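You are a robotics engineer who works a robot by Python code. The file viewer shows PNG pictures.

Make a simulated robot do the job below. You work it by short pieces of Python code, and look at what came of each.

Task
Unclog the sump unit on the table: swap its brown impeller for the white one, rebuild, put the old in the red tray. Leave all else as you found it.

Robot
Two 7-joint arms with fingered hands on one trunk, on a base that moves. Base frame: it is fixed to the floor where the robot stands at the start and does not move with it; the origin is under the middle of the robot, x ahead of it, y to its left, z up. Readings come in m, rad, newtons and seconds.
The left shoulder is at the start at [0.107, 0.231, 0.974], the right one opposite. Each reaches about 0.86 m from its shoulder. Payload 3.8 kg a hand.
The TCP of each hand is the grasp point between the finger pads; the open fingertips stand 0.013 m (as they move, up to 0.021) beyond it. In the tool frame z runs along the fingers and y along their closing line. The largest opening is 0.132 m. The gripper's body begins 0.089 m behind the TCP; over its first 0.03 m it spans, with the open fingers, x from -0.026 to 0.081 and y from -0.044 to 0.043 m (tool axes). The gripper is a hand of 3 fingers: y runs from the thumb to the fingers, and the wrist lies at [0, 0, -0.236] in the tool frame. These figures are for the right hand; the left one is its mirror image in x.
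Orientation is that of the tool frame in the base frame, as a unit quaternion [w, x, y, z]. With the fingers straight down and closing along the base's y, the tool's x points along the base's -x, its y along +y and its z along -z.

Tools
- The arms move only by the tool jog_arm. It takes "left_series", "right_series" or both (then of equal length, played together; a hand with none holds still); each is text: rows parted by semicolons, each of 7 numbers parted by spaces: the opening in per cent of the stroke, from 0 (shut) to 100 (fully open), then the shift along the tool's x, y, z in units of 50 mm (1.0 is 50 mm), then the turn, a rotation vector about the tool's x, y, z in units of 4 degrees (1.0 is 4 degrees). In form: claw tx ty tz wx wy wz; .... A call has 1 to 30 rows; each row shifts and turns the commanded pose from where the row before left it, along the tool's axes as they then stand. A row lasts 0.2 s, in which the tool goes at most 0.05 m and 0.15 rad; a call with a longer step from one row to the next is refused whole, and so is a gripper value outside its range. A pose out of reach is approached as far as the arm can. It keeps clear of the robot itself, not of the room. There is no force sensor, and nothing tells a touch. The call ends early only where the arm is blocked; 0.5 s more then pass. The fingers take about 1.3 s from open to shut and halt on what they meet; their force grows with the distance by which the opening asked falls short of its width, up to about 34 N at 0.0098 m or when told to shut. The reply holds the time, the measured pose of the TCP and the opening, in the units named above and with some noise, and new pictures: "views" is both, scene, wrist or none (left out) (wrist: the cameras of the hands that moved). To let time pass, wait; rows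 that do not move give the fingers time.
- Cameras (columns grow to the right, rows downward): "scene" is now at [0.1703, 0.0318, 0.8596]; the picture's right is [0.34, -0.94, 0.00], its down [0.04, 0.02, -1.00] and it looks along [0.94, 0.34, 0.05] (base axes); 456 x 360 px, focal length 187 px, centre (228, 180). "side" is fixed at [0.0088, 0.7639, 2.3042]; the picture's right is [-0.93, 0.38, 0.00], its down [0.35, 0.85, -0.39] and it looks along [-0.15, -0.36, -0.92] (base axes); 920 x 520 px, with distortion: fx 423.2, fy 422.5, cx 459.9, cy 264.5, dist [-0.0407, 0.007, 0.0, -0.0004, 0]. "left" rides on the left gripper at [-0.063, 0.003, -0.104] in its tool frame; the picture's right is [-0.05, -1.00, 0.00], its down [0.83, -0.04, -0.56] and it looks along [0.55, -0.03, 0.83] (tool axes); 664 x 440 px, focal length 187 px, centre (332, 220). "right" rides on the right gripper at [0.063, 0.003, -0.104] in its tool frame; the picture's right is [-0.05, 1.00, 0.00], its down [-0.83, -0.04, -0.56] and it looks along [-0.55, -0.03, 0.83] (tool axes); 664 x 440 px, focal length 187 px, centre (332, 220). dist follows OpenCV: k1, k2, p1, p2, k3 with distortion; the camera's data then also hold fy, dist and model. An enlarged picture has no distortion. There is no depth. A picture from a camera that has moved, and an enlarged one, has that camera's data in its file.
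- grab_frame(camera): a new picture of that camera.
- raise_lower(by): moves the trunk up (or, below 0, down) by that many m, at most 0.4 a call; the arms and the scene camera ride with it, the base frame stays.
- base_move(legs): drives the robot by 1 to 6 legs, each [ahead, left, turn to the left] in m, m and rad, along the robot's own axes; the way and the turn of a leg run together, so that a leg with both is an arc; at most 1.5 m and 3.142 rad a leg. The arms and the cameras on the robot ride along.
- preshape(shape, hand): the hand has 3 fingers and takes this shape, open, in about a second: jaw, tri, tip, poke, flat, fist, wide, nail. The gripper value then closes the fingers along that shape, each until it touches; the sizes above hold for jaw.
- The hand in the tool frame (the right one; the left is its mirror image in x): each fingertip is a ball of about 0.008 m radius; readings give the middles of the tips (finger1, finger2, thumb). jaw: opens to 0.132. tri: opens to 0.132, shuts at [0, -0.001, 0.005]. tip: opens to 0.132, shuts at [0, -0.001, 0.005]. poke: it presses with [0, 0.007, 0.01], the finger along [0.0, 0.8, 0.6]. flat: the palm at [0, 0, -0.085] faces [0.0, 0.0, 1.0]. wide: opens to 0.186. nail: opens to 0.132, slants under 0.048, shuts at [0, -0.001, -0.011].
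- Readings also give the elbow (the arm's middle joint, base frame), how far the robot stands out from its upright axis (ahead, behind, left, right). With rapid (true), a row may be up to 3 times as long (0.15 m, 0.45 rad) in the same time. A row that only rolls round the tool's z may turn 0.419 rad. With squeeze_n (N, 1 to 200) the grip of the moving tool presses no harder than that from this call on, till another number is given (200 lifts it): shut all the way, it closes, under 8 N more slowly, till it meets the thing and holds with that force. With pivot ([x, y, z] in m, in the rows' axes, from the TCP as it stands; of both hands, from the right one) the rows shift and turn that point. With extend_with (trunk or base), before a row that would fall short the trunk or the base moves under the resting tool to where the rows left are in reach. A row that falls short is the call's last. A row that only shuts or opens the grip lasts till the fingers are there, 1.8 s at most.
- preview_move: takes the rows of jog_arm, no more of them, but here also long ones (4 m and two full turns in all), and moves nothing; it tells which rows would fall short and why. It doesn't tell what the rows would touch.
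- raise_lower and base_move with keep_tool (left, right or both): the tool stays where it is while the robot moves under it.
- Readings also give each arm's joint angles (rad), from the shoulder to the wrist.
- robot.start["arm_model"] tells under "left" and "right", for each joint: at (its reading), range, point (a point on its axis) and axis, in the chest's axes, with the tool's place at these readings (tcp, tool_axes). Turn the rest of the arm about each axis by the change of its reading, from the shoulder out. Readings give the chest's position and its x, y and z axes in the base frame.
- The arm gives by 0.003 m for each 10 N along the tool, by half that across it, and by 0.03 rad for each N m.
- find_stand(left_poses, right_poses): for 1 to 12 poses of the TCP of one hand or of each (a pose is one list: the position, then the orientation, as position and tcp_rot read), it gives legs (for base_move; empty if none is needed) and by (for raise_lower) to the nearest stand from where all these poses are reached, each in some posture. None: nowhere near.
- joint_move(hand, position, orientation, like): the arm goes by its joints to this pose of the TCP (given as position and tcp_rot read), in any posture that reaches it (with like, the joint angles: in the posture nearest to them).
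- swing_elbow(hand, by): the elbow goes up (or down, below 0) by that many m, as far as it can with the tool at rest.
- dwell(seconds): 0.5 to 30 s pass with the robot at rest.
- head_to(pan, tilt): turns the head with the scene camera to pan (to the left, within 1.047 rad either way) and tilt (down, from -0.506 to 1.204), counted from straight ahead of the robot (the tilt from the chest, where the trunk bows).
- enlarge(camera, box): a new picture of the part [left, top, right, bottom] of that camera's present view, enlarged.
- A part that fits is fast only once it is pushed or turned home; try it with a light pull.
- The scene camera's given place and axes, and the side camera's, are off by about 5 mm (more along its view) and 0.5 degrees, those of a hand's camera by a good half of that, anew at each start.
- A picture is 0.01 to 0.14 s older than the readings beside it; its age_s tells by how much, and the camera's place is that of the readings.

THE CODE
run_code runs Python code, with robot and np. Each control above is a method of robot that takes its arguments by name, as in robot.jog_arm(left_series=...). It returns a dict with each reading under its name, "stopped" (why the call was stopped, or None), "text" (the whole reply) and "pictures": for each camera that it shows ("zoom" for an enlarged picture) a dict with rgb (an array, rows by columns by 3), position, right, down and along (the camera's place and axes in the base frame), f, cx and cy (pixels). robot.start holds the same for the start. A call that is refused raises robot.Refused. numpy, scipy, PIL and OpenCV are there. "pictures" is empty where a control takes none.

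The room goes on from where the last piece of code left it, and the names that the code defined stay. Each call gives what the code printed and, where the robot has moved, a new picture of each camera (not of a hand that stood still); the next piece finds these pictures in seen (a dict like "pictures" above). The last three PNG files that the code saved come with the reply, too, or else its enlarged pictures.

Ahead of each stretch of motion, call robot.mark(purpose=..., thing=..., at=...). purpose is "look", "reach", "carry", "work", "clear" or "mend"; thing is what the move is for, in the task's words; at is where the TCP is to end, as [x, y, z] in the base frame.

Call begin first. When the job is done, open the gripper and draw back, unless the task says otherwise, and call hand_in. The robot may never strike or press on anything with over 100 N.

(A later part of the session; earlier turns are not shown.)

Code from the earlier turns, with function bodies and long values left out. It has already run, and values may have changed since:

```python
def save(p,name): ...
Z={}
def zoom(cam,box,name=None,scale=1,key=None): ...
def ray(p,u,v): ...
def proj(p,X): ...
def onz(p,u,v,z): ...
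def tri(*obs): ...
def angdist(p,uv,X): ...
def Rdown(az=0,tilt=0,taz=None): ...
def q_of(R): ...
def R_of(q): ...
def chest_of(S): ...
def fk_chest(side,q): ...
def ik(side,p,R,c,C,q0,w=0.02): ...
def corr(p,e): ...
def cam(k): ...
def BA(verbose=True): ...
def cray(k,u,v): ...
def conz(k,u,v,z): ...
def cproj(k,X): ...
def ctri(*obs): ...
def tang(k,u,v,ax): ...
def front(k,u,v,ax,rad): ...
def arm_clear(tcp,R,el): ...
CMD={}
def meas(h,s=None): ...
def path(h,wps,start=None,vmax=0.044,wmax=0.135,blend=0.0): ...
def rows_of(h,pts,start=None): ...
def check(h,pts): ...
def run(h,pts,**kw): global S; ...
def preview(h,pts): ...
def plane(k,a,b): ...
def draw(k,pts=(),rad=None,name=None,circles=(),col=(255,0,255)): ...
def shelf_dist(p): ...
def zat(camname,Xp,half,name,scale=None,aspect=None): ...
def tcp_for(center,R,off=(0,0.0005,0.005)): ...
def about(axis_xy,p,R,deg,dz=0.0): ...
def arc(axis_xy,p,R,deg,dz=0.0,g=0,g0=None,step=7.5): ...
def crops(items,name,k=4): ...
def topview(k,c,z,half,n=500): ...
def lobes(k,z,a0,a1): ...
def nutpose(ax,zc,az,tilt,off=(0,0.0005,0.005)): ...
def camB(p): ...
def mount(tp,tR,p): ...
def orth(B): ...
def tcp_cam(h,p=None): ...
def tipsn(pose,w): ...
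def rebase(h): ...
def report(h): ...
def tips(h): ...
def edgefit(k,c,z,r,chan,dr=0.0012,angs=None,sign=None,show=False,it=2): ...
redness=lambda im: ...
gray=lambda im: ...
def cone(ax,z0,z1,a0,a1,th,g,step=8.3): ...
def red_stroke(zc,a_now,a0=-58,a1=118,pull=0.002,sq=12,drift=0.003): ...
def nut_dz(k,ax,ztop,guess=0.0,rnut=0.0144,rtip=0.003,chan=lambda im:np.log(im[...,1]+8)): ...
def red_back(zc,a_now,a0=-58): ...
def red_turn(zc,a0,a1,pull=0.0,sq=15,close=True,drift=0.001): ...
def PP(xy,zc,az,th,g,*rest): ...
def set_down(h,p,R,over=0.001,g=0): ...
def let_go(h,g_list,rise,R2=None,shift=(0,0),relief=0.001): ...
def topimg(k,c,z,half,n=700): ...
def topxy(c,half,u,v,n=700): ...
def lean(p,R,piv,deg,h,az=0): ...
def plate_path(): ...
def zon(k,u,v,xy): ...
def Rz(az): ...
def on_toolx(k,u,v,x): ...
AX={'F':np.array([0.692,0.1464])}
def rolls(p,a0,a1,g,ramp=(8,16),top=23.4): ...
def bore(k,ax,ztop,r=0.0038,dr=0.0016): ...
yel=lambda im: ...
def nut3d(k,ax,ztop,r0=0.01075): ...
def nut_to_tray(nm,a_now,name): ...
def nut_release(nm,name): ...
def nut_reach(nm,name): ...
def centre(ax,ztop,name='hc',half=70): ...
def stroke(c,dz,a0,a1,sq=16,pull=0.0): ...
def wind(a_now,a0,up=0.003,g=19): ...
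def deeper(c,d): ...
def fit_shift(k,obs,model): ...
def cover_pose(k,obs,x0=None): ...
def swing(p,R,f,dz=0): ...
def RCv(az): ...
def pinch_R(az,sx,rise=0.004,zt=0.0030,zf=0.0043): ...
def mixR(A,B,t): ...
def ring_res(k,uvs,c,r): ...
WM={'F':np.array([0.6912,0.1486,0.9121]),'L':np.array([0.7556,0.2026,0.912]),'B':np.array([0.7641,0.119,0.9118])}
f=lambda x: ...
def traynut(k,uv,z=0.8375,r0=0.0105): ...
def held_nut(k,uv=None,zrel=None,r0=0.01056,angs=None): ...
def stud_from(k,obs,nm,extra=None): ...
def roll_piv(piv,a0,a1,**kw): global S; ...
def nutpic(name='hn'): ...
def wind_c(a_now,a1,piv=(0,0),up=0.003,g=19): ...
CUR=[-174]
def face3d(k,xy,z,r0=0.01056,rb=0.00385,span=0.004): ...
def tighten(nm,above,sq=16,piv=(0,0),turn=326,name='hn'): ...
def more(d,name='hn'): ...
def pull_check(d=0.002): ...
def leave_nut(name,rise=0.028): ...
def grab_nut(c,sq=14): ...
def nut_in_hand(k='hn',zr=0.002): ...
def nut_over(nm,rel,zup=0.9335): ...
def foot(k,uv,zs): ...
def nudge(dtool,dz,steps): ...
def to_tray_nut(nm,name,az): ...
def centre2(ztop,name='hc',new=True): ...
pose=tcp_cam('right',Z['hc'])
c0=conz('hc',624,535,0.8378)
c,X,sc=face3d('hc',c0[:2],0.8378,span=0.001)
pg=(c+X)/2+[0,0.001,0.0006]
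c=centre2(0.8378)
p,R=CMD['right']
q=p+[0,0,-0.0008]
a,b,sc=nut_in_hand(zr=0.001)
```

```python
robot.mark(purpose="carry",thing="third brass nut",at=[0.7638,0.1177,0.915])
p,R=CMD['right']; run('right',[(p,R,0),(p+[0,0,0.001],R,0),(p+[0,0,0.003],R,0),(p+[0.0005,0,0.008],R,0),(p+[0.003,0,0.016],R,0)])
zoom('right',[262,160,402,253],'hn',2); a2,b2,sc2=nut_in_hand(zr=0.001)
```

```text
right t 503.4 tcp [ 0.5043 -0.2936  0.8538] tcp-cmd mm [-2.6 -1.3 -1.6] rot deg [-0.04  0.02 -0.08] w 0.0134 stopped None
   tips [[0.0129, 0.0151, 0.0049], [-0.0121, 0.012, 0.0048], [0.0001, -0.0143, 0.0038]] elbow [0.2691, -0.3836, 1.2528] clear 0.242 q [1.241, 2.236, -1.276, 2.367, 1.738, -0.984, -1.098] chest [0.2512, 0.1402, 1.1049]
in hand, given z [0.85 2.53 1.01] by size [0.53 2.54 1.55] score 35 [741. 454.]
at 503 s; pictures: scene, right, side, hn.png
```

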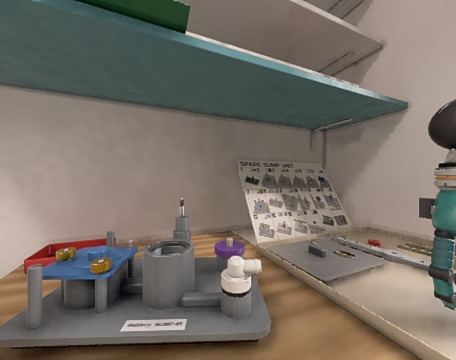

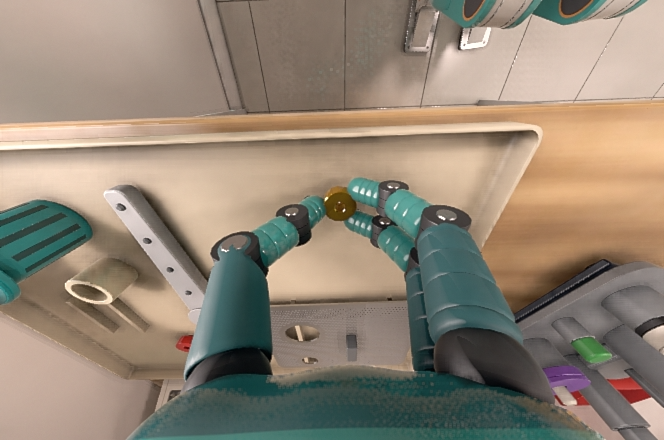

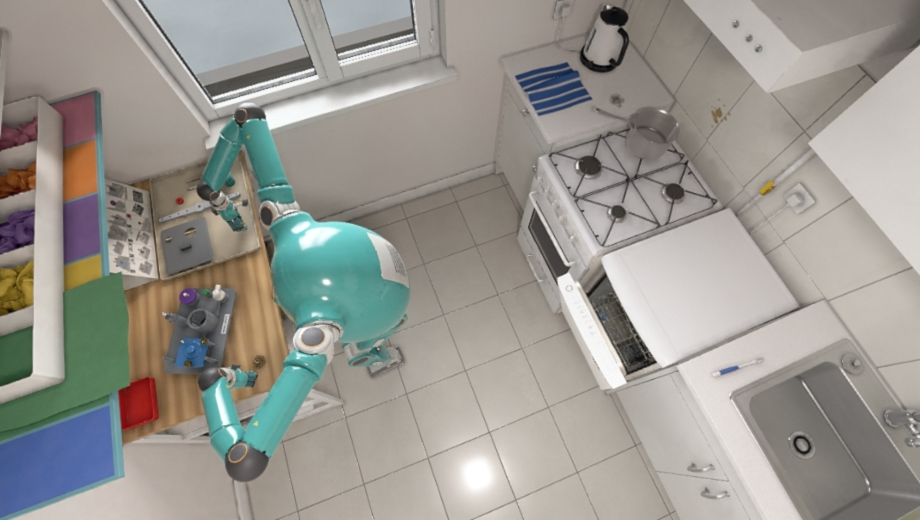

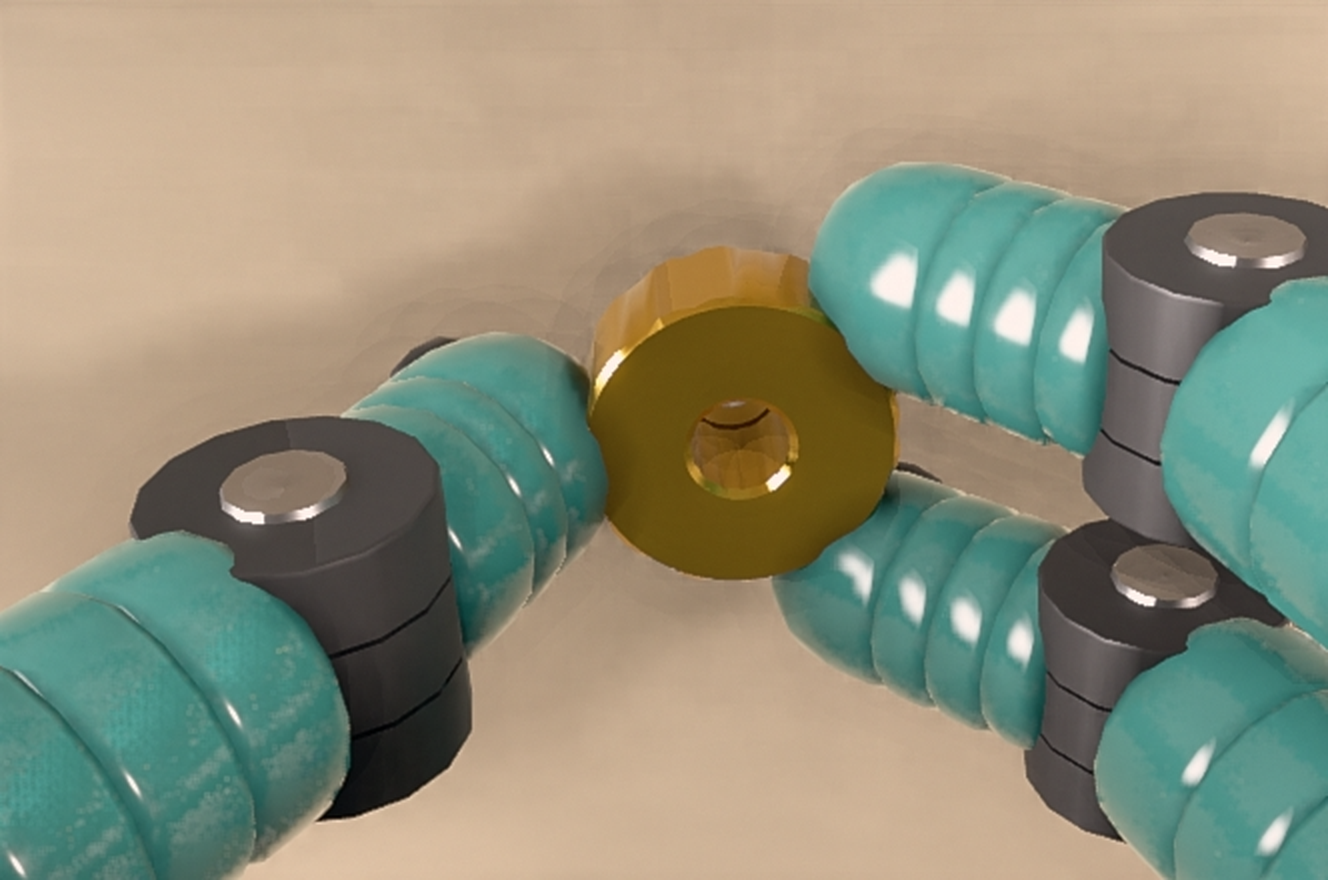

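```python
run('right',path('right',[((0.522,-0.278,0.877),Rz(8),0,0.02)]))
zoom('right',[262,160,402,253],'hn',2); a3,b3,sc3=nut_in_hand(zr=0.001)
assert np.linalg.norm(a3-a2)<0.0007 and sc3>18
rel=np.array([0.0006,0.0022,0.0014]); nut_over('B',rel)
```

```text
right t 504.2 tcp [ 0.5206 -0.2776  0.8766] tcp-cmd mm [-1.4  0.4 -0.4] rot deg [-0.08  0.13  0.11] w 0.0134 stopped None
   tips [[0.0129, 0.0151, 0.0049], [-0.0121, 0.012, 0.0048], [0.0001, -0.0143, 0.0038]] elbow [0.2792, -0.3884, 1.2443] clear 0.216 q [1.285, 2.201, -1.187, 2.363, 1.78, -1.091, -1.182] chest [0.2511, 0.1402, 1.1049]
in hand, given z [1.04 2.55 1.  ] by size [1.6  2.53 0.04] score 33 [742. 452.]
rows 20 shelf clearance 0.025 at row 16 ik err 0.0000 q [ 1.88  0.62 -1.08  1.38  1.52 -1.76 -2.83] elbow [ 0.619 -0.135  1.114]
right t 508.5 tcp [0.764  0.1199 0.9318] tcp-cmd mm [-0.9  0.1 -1.7] rot deg [ 0.04 -0.23  0.1 ] w 0.013 stopped None
   tips [[0.0129, 0.0151, 0.0049], [-0.0116, 0.0115, 0.005], [0.0001, -0.0143, 0.0038]] elbow [0.6189, -0.1354, 1.1222] clear 0.045 q [1.918, 0.646, -1.138, 1.391, 1.562, -1.719, -2.82] chest [0.2501, 0.1389, 1.1028]
at 509 s; pictures: scene, right, side, sc.png, hn.png
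```

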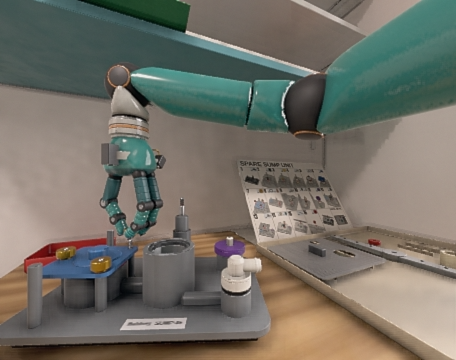

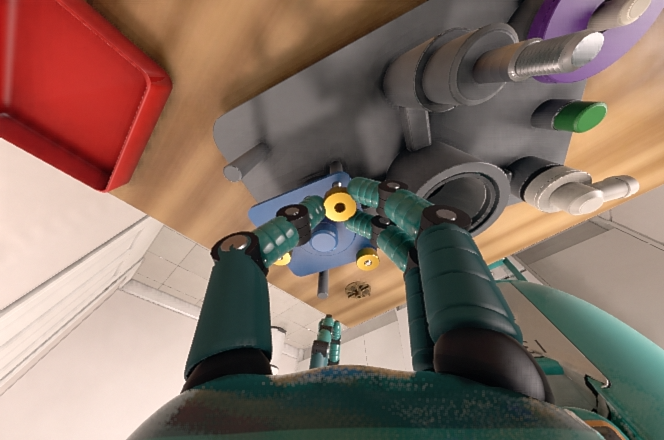

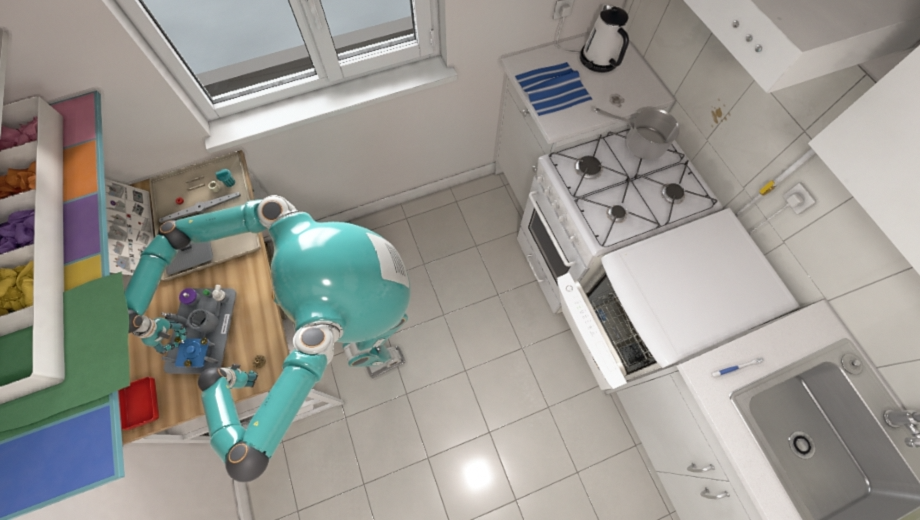

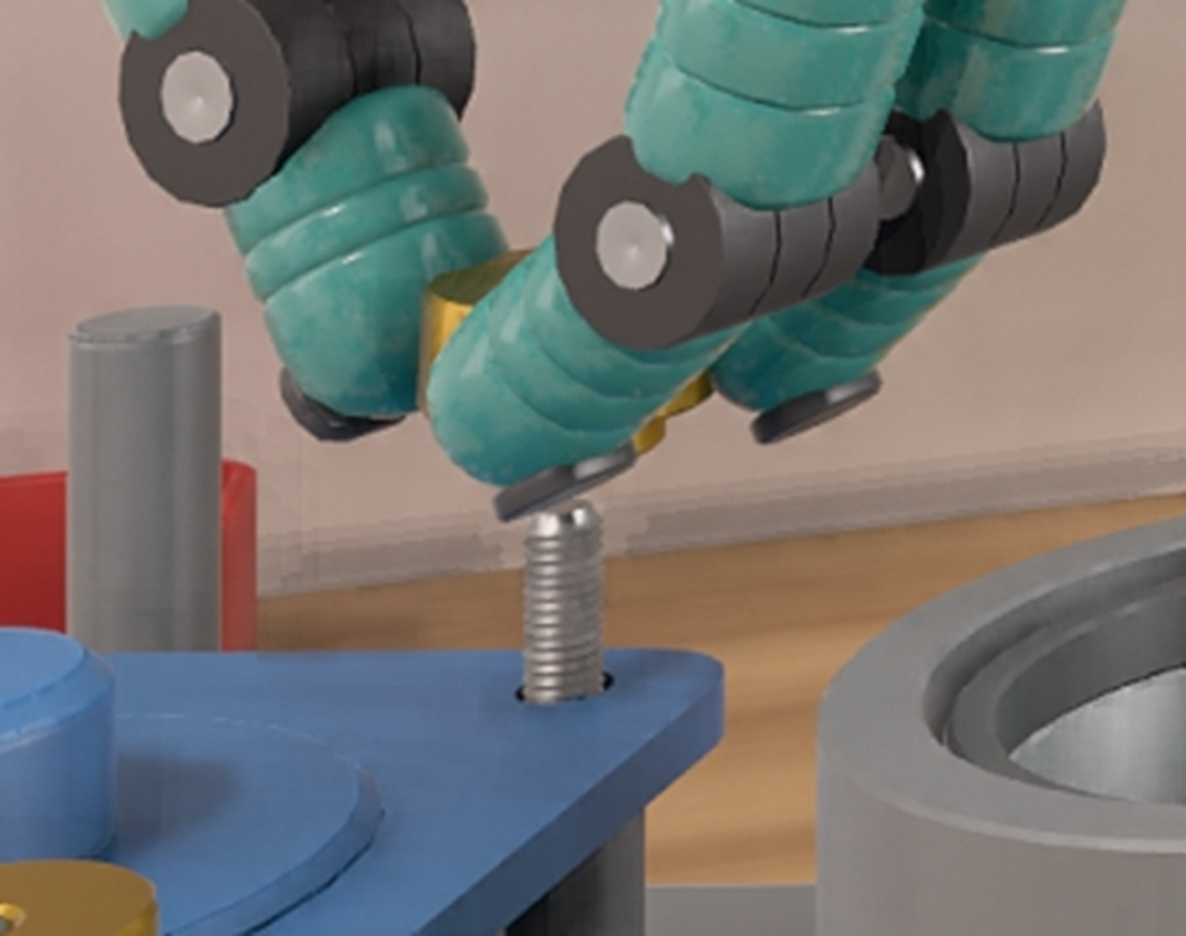

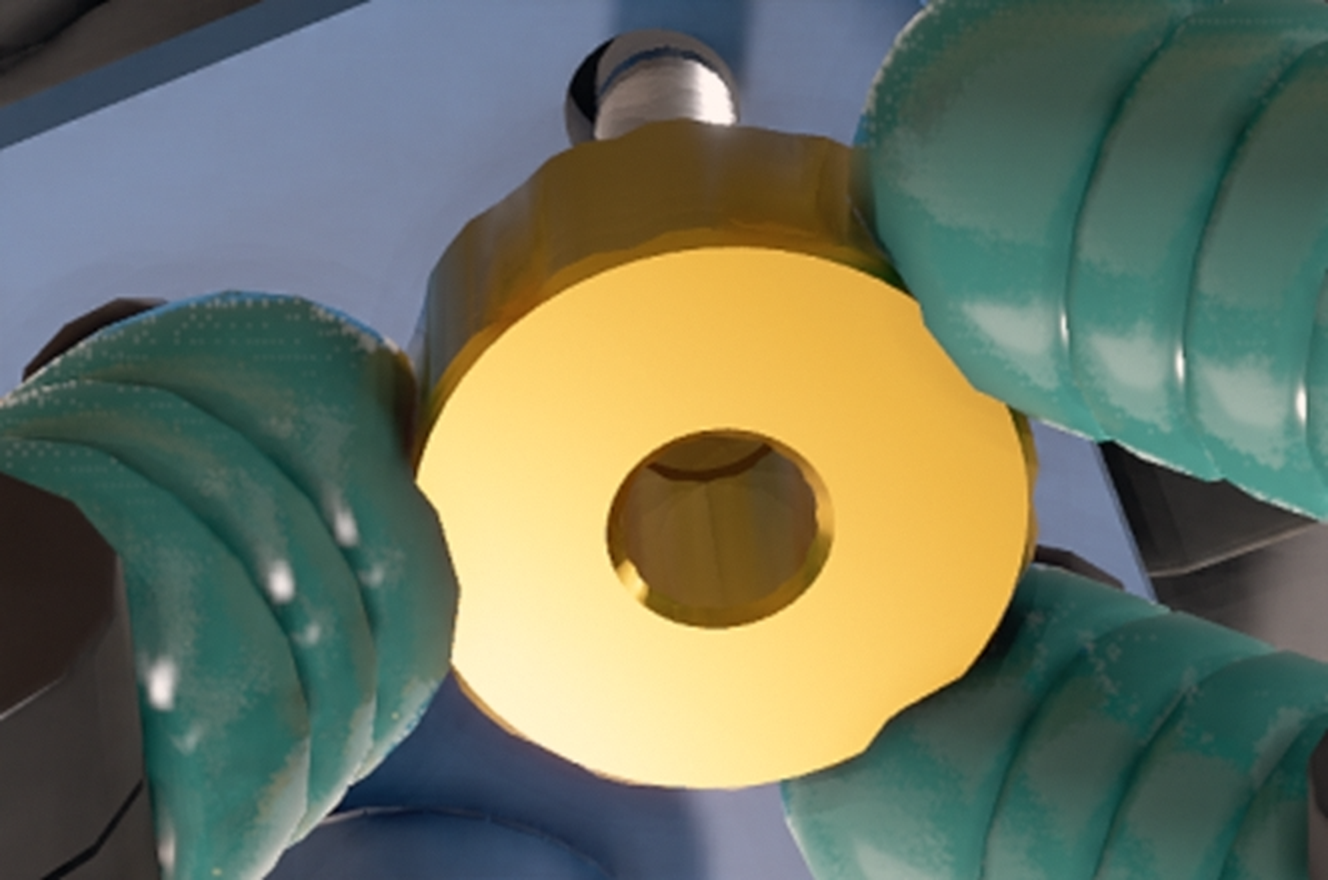

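```python
p,R=tcp_cam('right',Z['hn']); a,b,sc=nut_in_hand(zr=0.0012)
for h in (0.0195,0.02,0.0205,0.021): print(h,'foot',np.round(foot('hn',(664,50),p[2]-h)*1000,2))
o=cam('sc')['position']; d=WM['B']-o; d[2]=0; d/=np.linalg.norm(d); rt=np.array([d[1],-d[0],0]); s_=zon('sc',564,600,WM['B'][:2])
print(rt,'knurl left',(zon('sc',421,340,WM['B'][:2]-0.011*rt[:2])-s_)@rt,'collar right',(zon('sc',665,428,WM['B'][:2]+0.007*rt[:2])-s_)@rt,zon('sc',665,438,WM['B'][:2]+0.007*rt[:2]),zon('sc',564,506,WM['B'][:2]),zon('sc',564,688,WM['B'][:2]))
print(R)
```

```text
in hand, given z [0.88 2.37 1.19] by size [1.3  2.35 0.48] score 54 [720. 531.]
0.0195 foot [ 0.67  1.36 19.5 ]
0.02 foot [ 0.46  1.36 20.  ]
0.0205 foot [ 0.25  1.37 20.5 ]
0.021 foot [ 0.04  1.37 21.  ]
[ 0.0558 -0.9984  0.    ] knurl left -0.010189721353446838 collar right 0.007361344629427883 [0.7645 0.112  0.9167] [0.7641 0.1193 0.9122] [0.7641 0.1193 0.8973]
[[ 0.7443 -0.6678  0.004 ]
 [-0.6678 -0.7443  0.0007]
 [ 0.0026 -0.0032 -1.    ]]
at 509 s; pictures: none, as the robot has not moved
```

```python
nudge((-0.15,-0.5),3.8,(0.4,1)); nutpic(); zat('scene',np.r_[AX['B'],0.915],28,'sc')
```

```text
right t 509.3 tcp [0.7625 0.1195 0.9286] tcp-cmd mm [-2.6 -0.7 -1.1] rot deg [ 0.02 -0.27  0.18] w 0.013 stopped None
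   tips [[0.0129, 0.0151, 0.0049], [-0.0116, 0.0115, 0.005], [0.0001, -0.0143, 0.0038]] elbow [0.6212, -0.1412, 1.1205] clear 0.048 q [1.911, 0.646, -1.14, 1.396, 1.555, -1.712, -2.817] chest [0.25, 0.139, 1.1028]
at 509 s; pictures: scene, right, side, hn.png, sc.png
```

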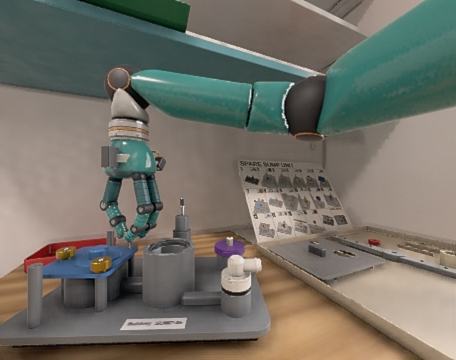

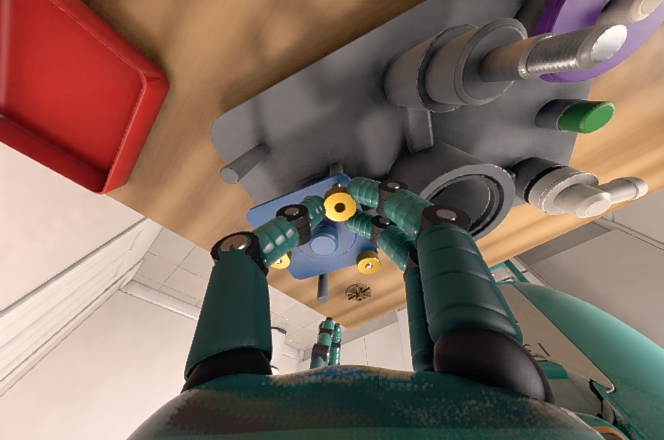

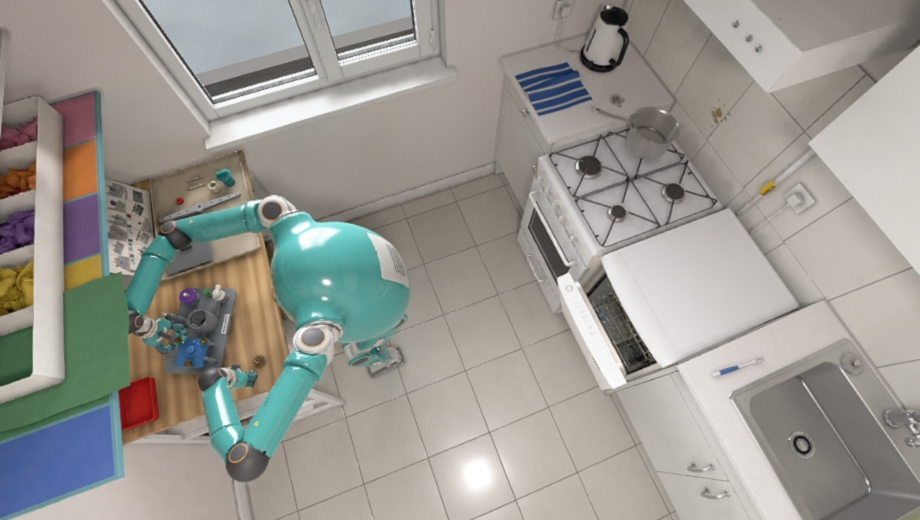

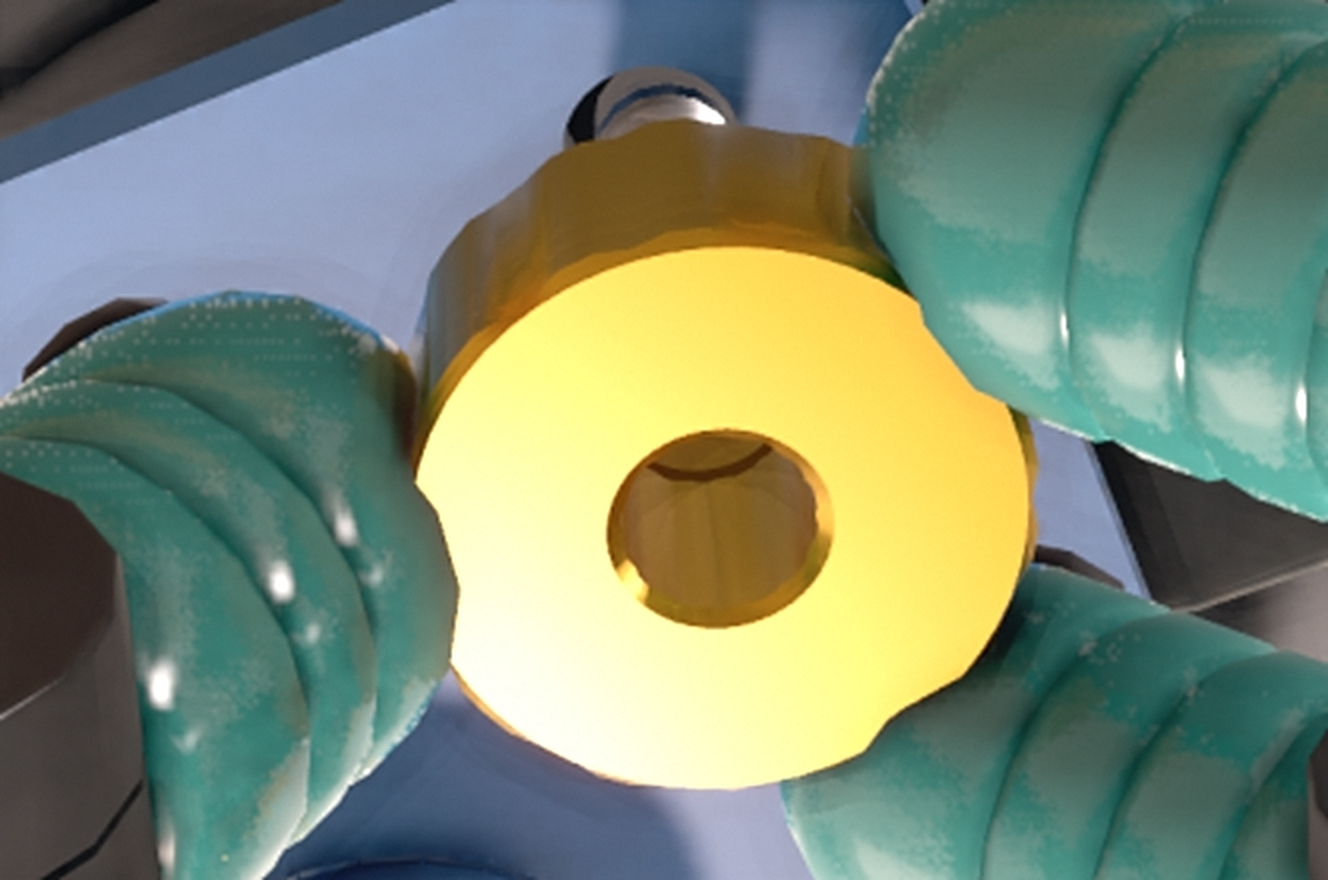

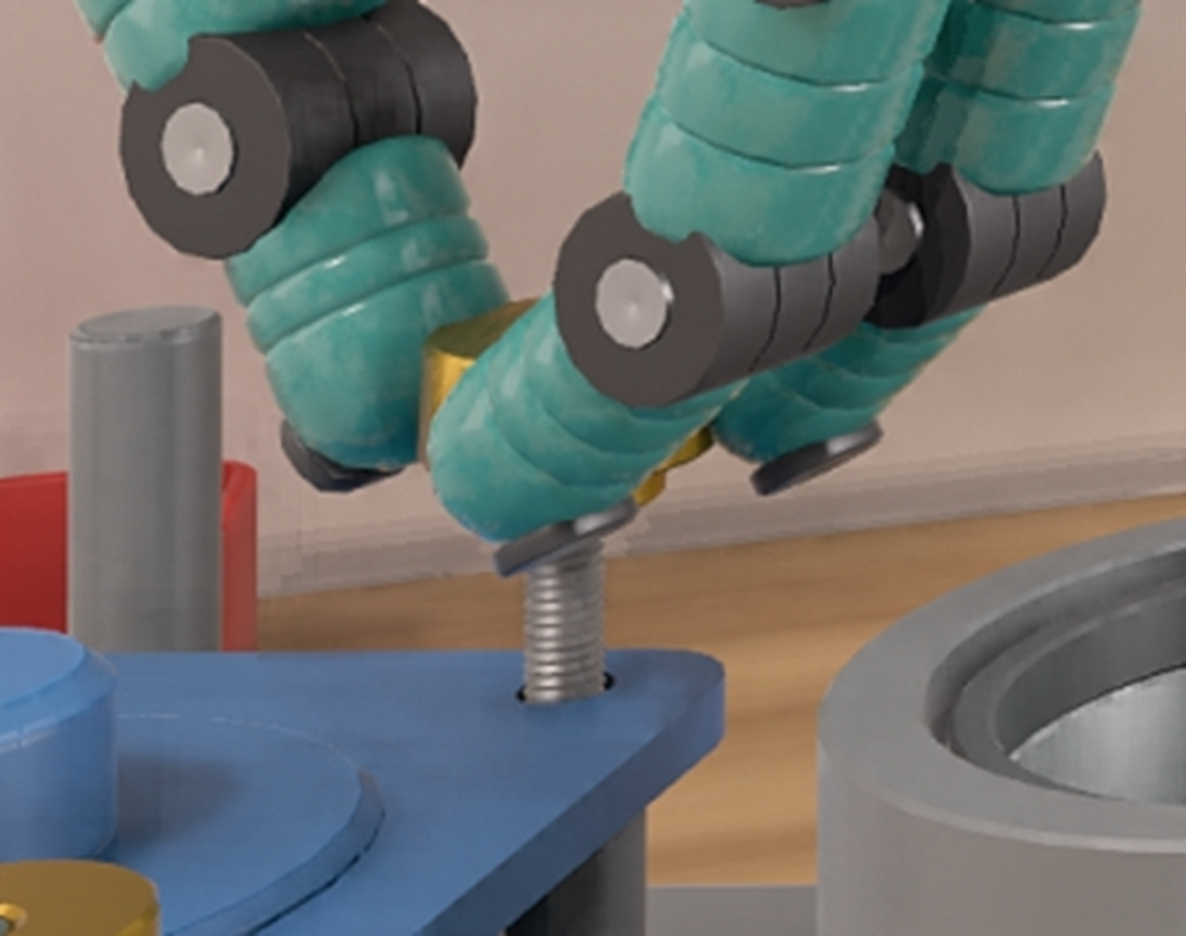

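```python
p,R=tcp_cam('right',Z['hn']); f_=foot('hn',(662,87),p[2]-0.0152)*1000; print(f_)
d_=f_[:2]-np.array([0.8,2.1]); print(d_); assert np.linalg.norm(d_)<1.3
nudge(d_*0.7,5.5,(0.0,0.2,0.55,1)); nutpic(); zat('scene',np.r_[AX['B'],0.915],28,'sc')
```

```text
[ 0.8998  1.1689 15.1992]
[ 0.0998 -0.9311]
right t 510.5 tcp [0.7635 0.1192 0.9231] tcp-cmd mm [-2.  -1.5 -1.1] rot deg [-0.02 -0.36  0.09] w 0.013 stopped None
   tips [[0.0129, 0.0151, 0.0049], [-0.0116, 0.0115, 0.005], [0.0001, -0.0143, 0.0038]] elbow [0.6184, -0.1398, 1.1169] clear 0.054 q [1.904, 0.642, -1.143, 1.391, 1.548, -1.705, -2.82] chest [0.25, 0.139, 1.1028]
at 511 s; pictures: scene, right, side, hn.png, sc.png
```

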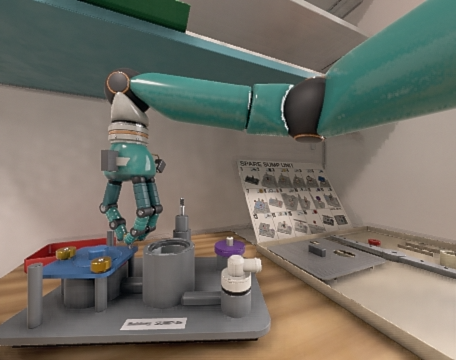

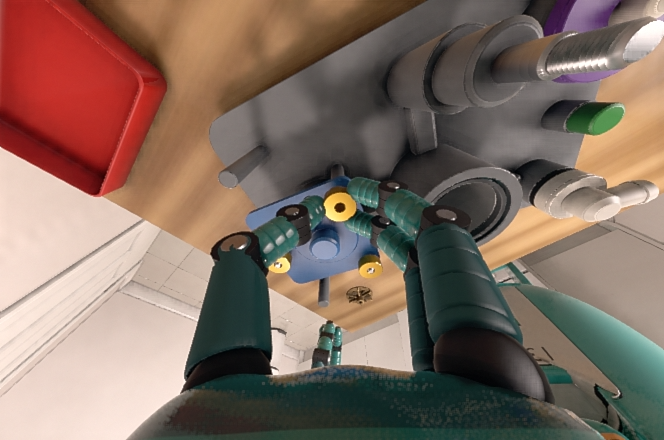

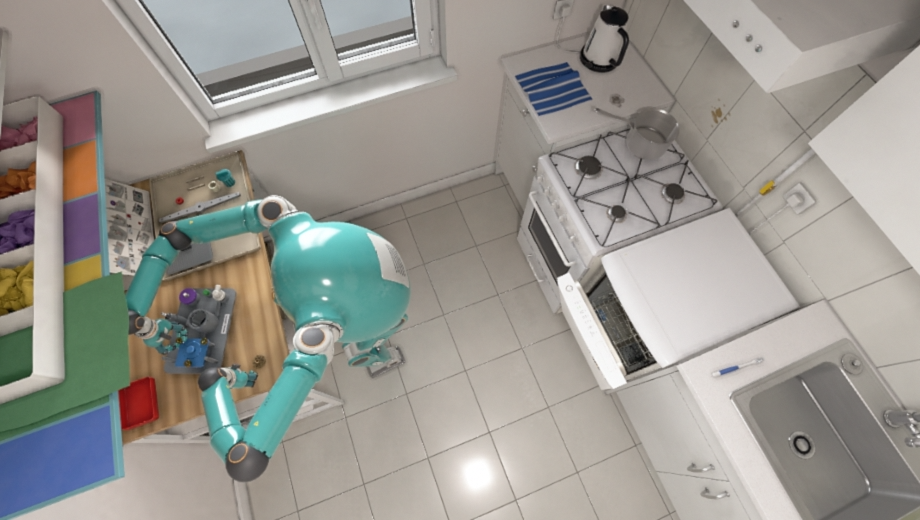

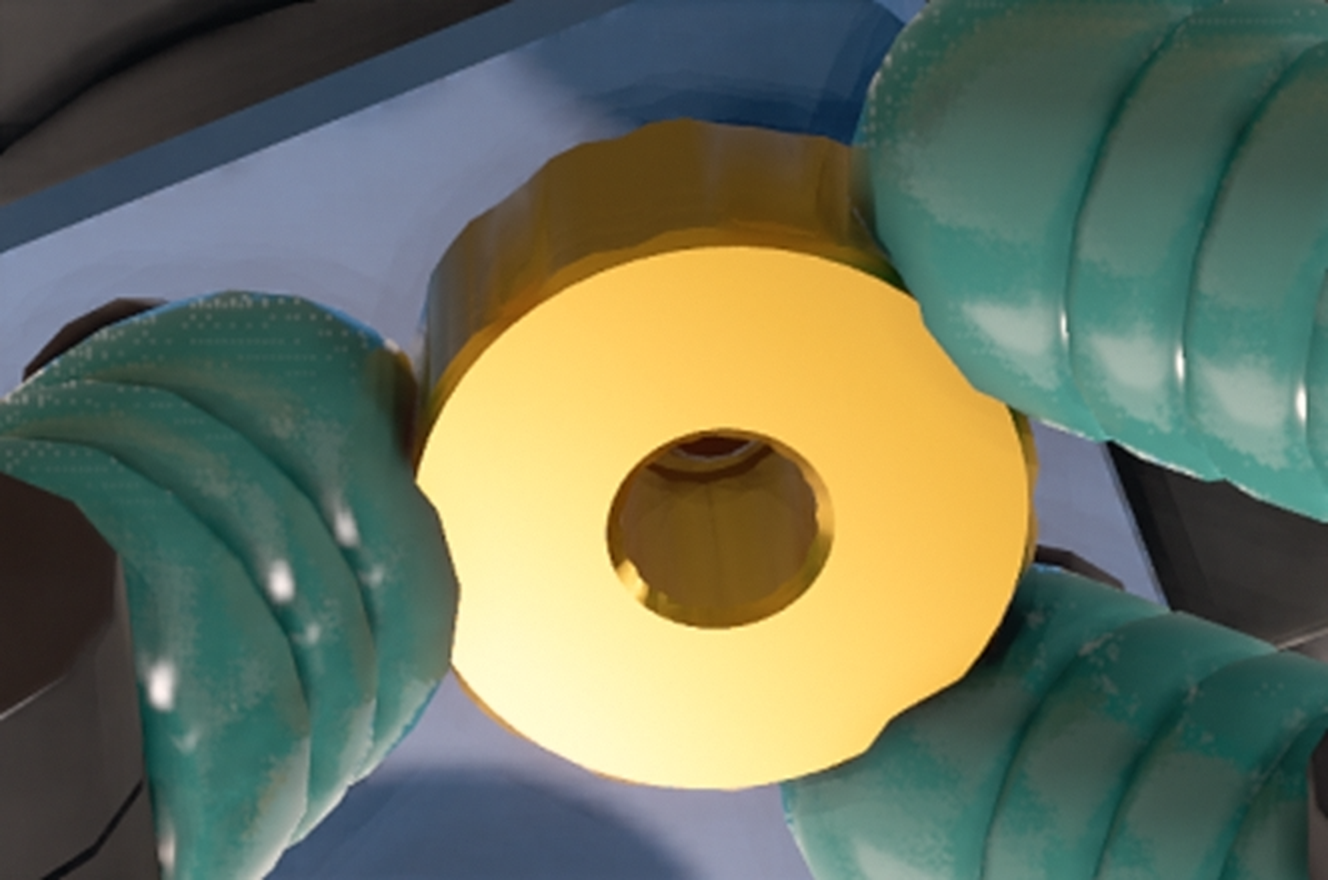

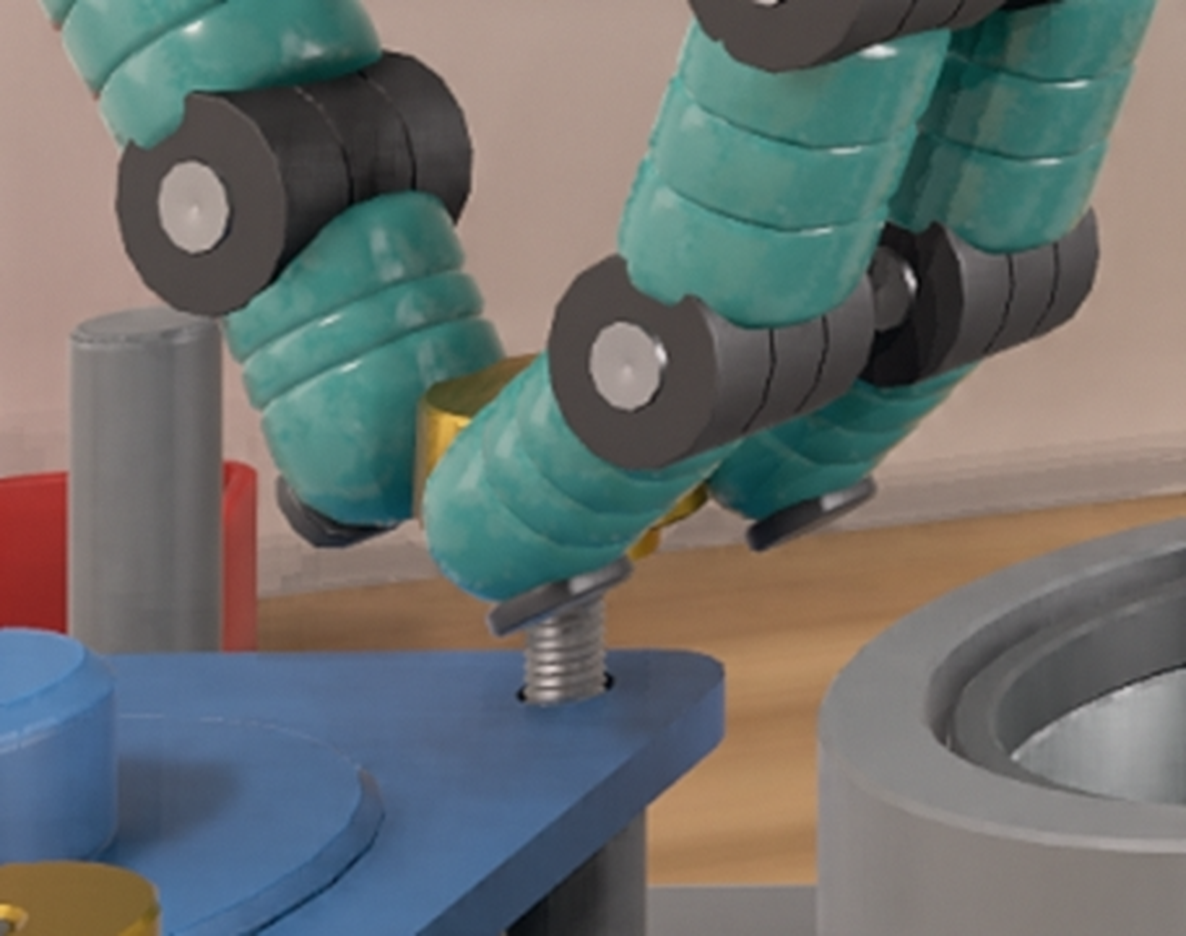

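```python
nudge((0,0),8.0,(0.3,0.6,0.85,1)); nutpic()
```

```text
right t 511.5 tcp [0.7643 0.1208 0.9145] tcp-cmd mm [-1.3  0.1 -1.7] rot deg [-0.01 -0.3   0.13] w 0.013 stopped None
   tips [[0.0122, 0.0138, 0.005], [-0.0116, 0.0115, 0.005], [0.0001, -0.0143, 0.0038]] elbow [0.6176, -0.1391, 1.1157] clear 0.063 q [1.892, 0.641, -1.148, 1.396, 1.539, -1.695, -2.819] chest [0.2499, 0.1391, 1.1028]
at 512 s; pictures: scene, right, side, hn.png
```

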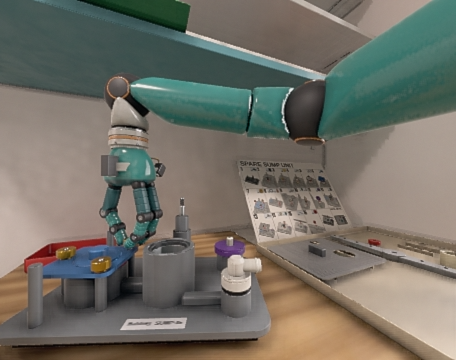

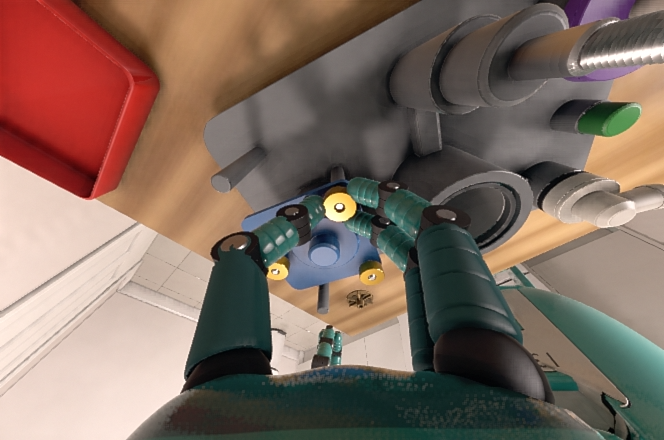

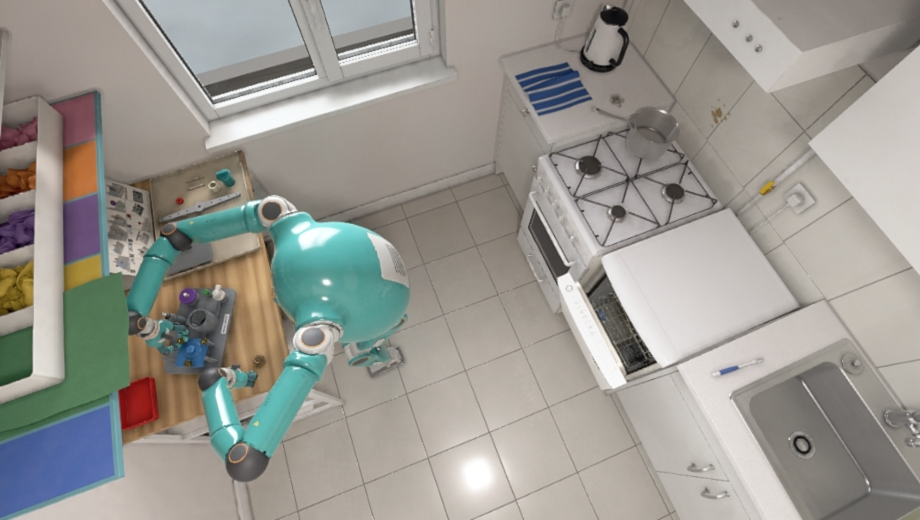

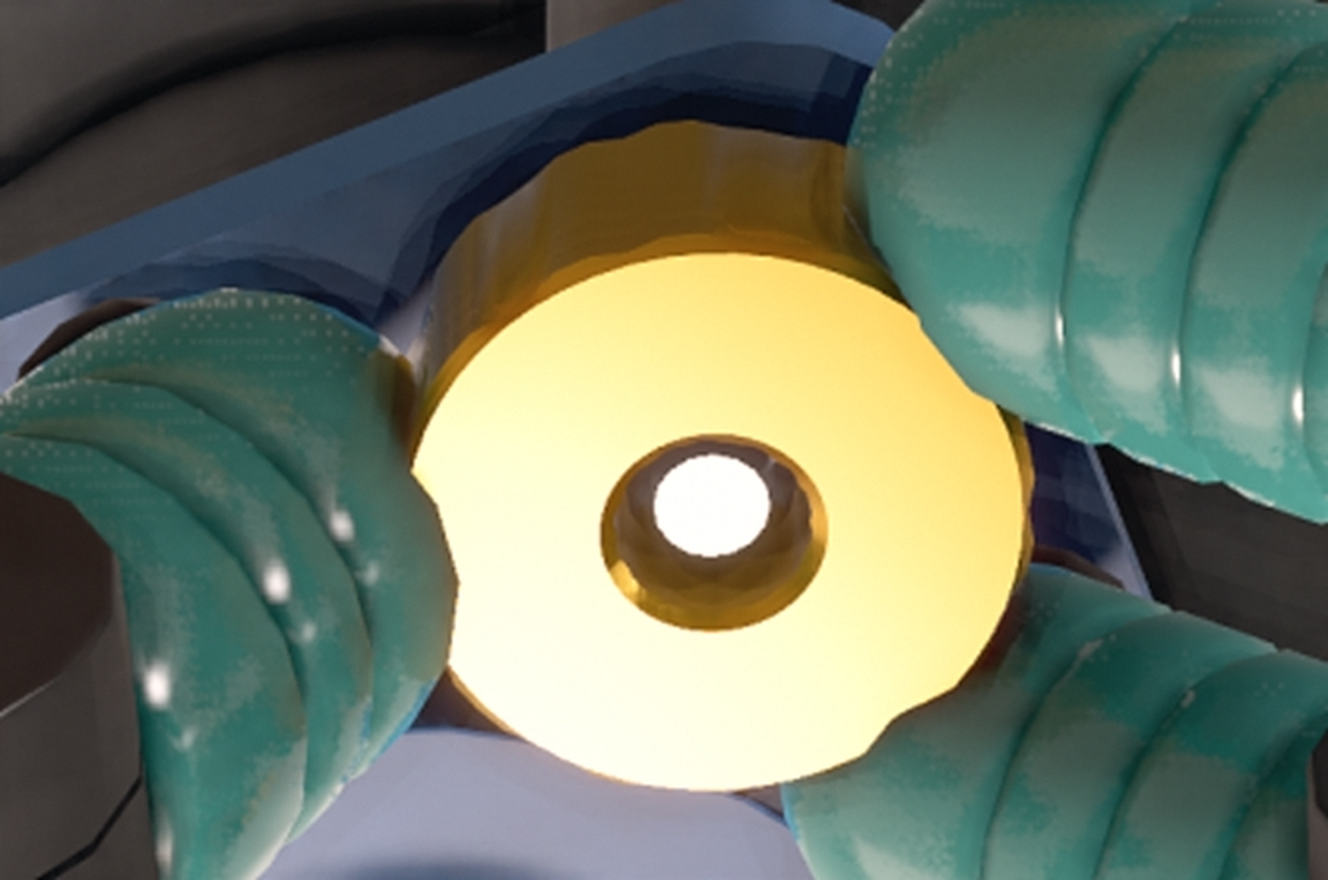

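```python
robot.mark(purpose="work",thing="third brass nut",at=[0.7638,0.1177,0.9148])
roll_piv((0.0008,0.0021),138,-188); CUR[0]=-188; nutpic()
```

```text
right t 515.1 tcp [0.7623 0.1187 0.9151] tcp-cmd mm [-1.9 -2.  -1.1] rot deg [-0.18  0.18 -0.16] w 0.0119 stopped None
   tips [[0.0122, 0.0138, 0.005], [-0.0116, 0.0115, 0.005], [0.0001, -0.0164, 0.0052]] elbow [0.6197, -0.138, 1.1046] clear 0.062 q [1.868, 0.627, -1.11, 1.391, 1.513, -1.726, 2.873] chest [0.2514, 0.1395, 1.1059]
at 515 s; pictures: scene, right, side, hn.png
```

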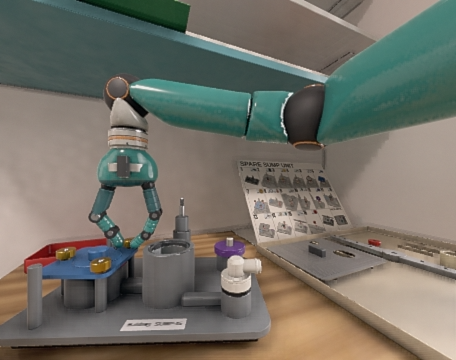

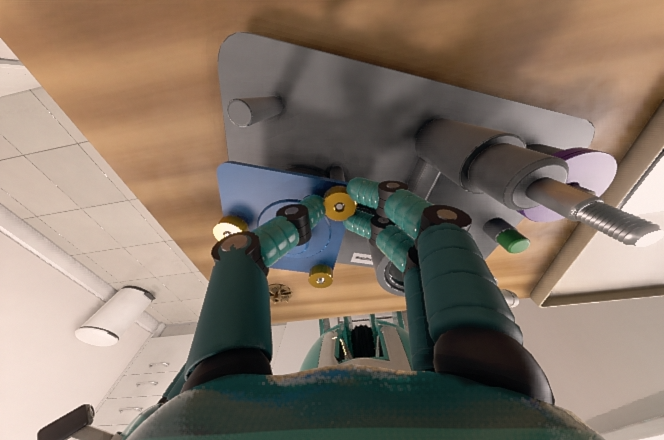

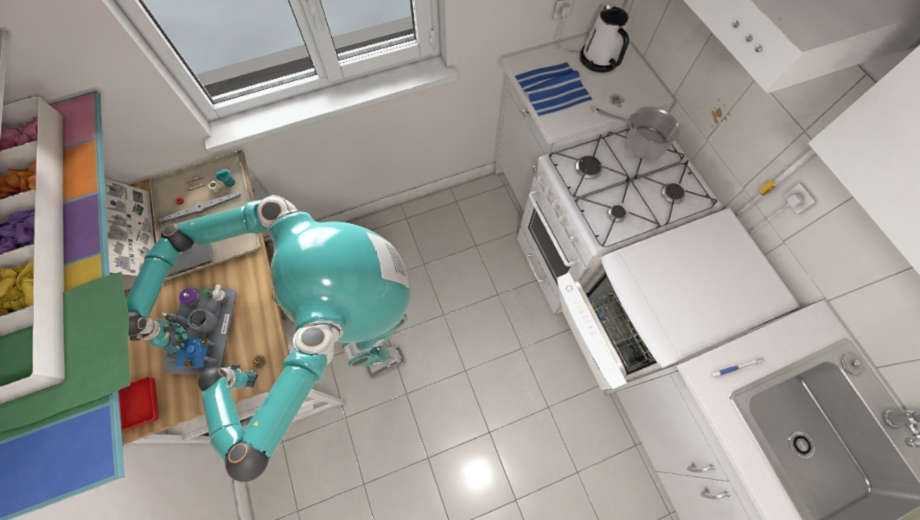

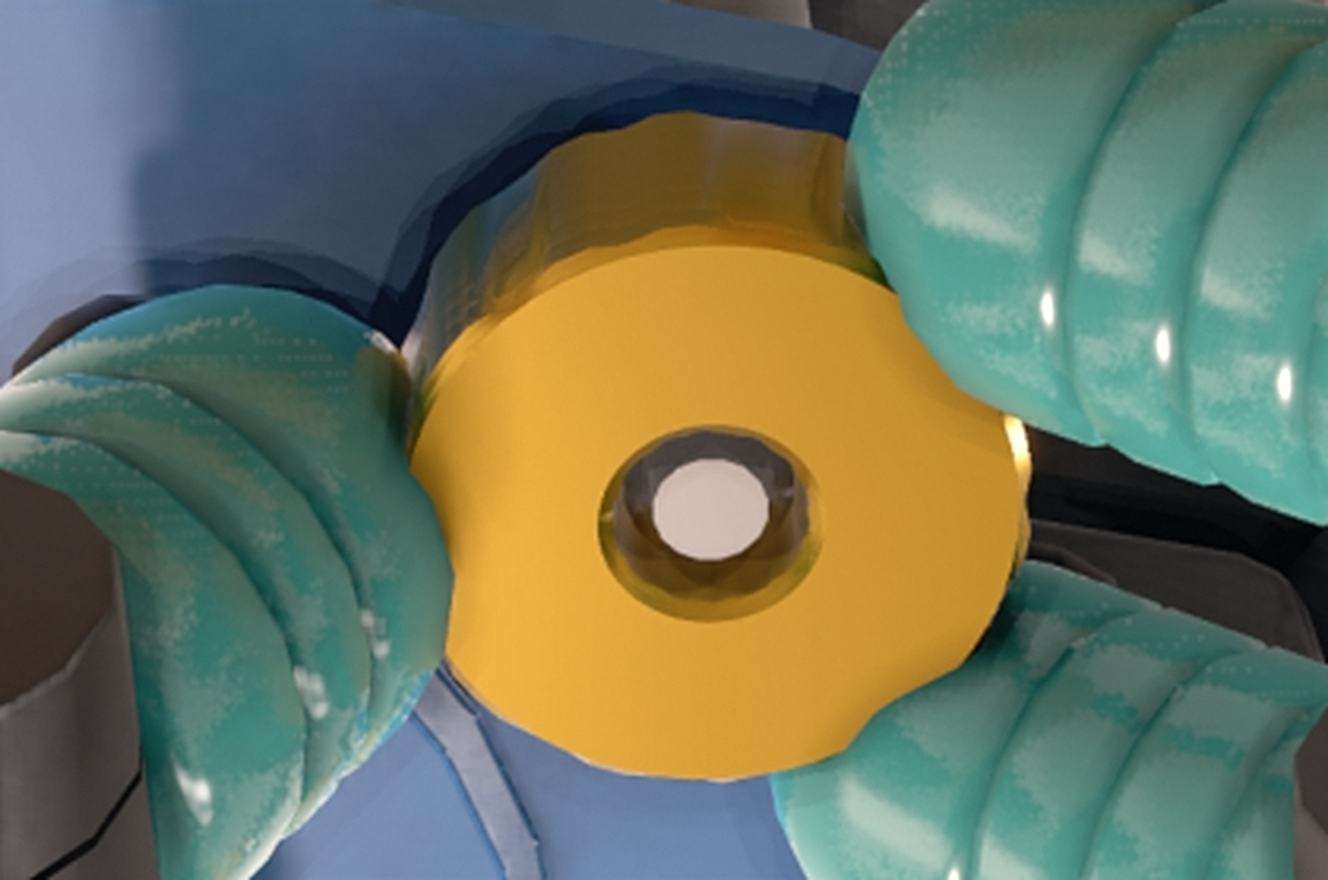

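```python
tighten('B',0.001,piv=(0.0007,0.002),name='h2')
tighten('B',0.0001,piv=(0,0),name='h3')
```

```text
right t 519.8 tcp [0.7639 0.118  0.9167] tcp-cmd mm [-0.8 -0.6 -2.5] rot deg [-0.28  0.06  0.05] w 0.0239 stopped None
   tips [[0.0121, 0.0202, 0.0048], [-0.012, 0.021, 0.0052], [-0.0004, -0.0225, 0.0029]] elbow [0.6194, -0.1412, 1.1193] clear 0.060 q [1.902, 0.646, -1.155, 1.395, 1.555, -1.7, -2.82] chest [0.2509, 0.1393, 1.1038]
nut at given z, rel tcp mm [ 0.9 -0.5 -3.5] by size [ 0.3 -0.  -4.9] score 105 px [663. 425.]
right t 524.7 tcp [0.7645 0.1164 0.9146] tcp-cmd mm [ 0.  -1.4  0.4] rot deg [ 0.35 -0.12 -0.36] w 0.0126 stopped None
   tips [[0.0118, 0.0095, 0.0056], [-0.0121, 0.011, 0.005], [0.0, -0.0181, 0.0039]] elbow [0.6185, -0.1402, 1.1055] clear 0.062 q [1.855, 0.634, -1.094, 1.4, 1.506, -1.728, 2.873] chest [0.2506, 0.1395, 1.1054]
right t 529.2 tcp [0.7644 0.1181 0.9181] tcp-cmd mm [-0.1  0.3  0.9] rot deg [ 0.27 -0.16  0.03] w 0.0252 stopped None
   tips [[0.012, 0.021, 0.0051], [-0.0121, 0.0201, 0.0043], [0.0, -0.0204, 0.004]] elbow [0.6184, -0.1467, 1.1138] clear 0.059 q [1.883, 0.646, -1.138, 1.401, 1.539, -1.7, -2.82] chest [0.2507, 0.1399, 1.1051]
nut at given z, rel tcp mm [-0.   0.3 -5.8] by size [-0.   0.3 -5.8] score 104 px [664. 444.]
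right t 533.9 tcp [0.7635 0.1159 0.9137] tcp-cmd mm [-0.9 -2.5 -1.2] rot deg [-0.53 -0.04 -0.34] w 0.0141 stopped None
   tips [[0.0121, 0.0113, 0.0051], [-0.0127, 0.0117, 0.0041], [-0.0004, -0.018, 0.003]] elbow [0.6169, -0.1372, 1.1055] clear 0.063 q [1.857, 0.625, -1.098, 1.393, 1.499, -1.737, 2.873] chest [0.2509, 0.1397, 1.1046]
at 534 s; pictures: scene, side, h2.png, hc.png, h3.png
```

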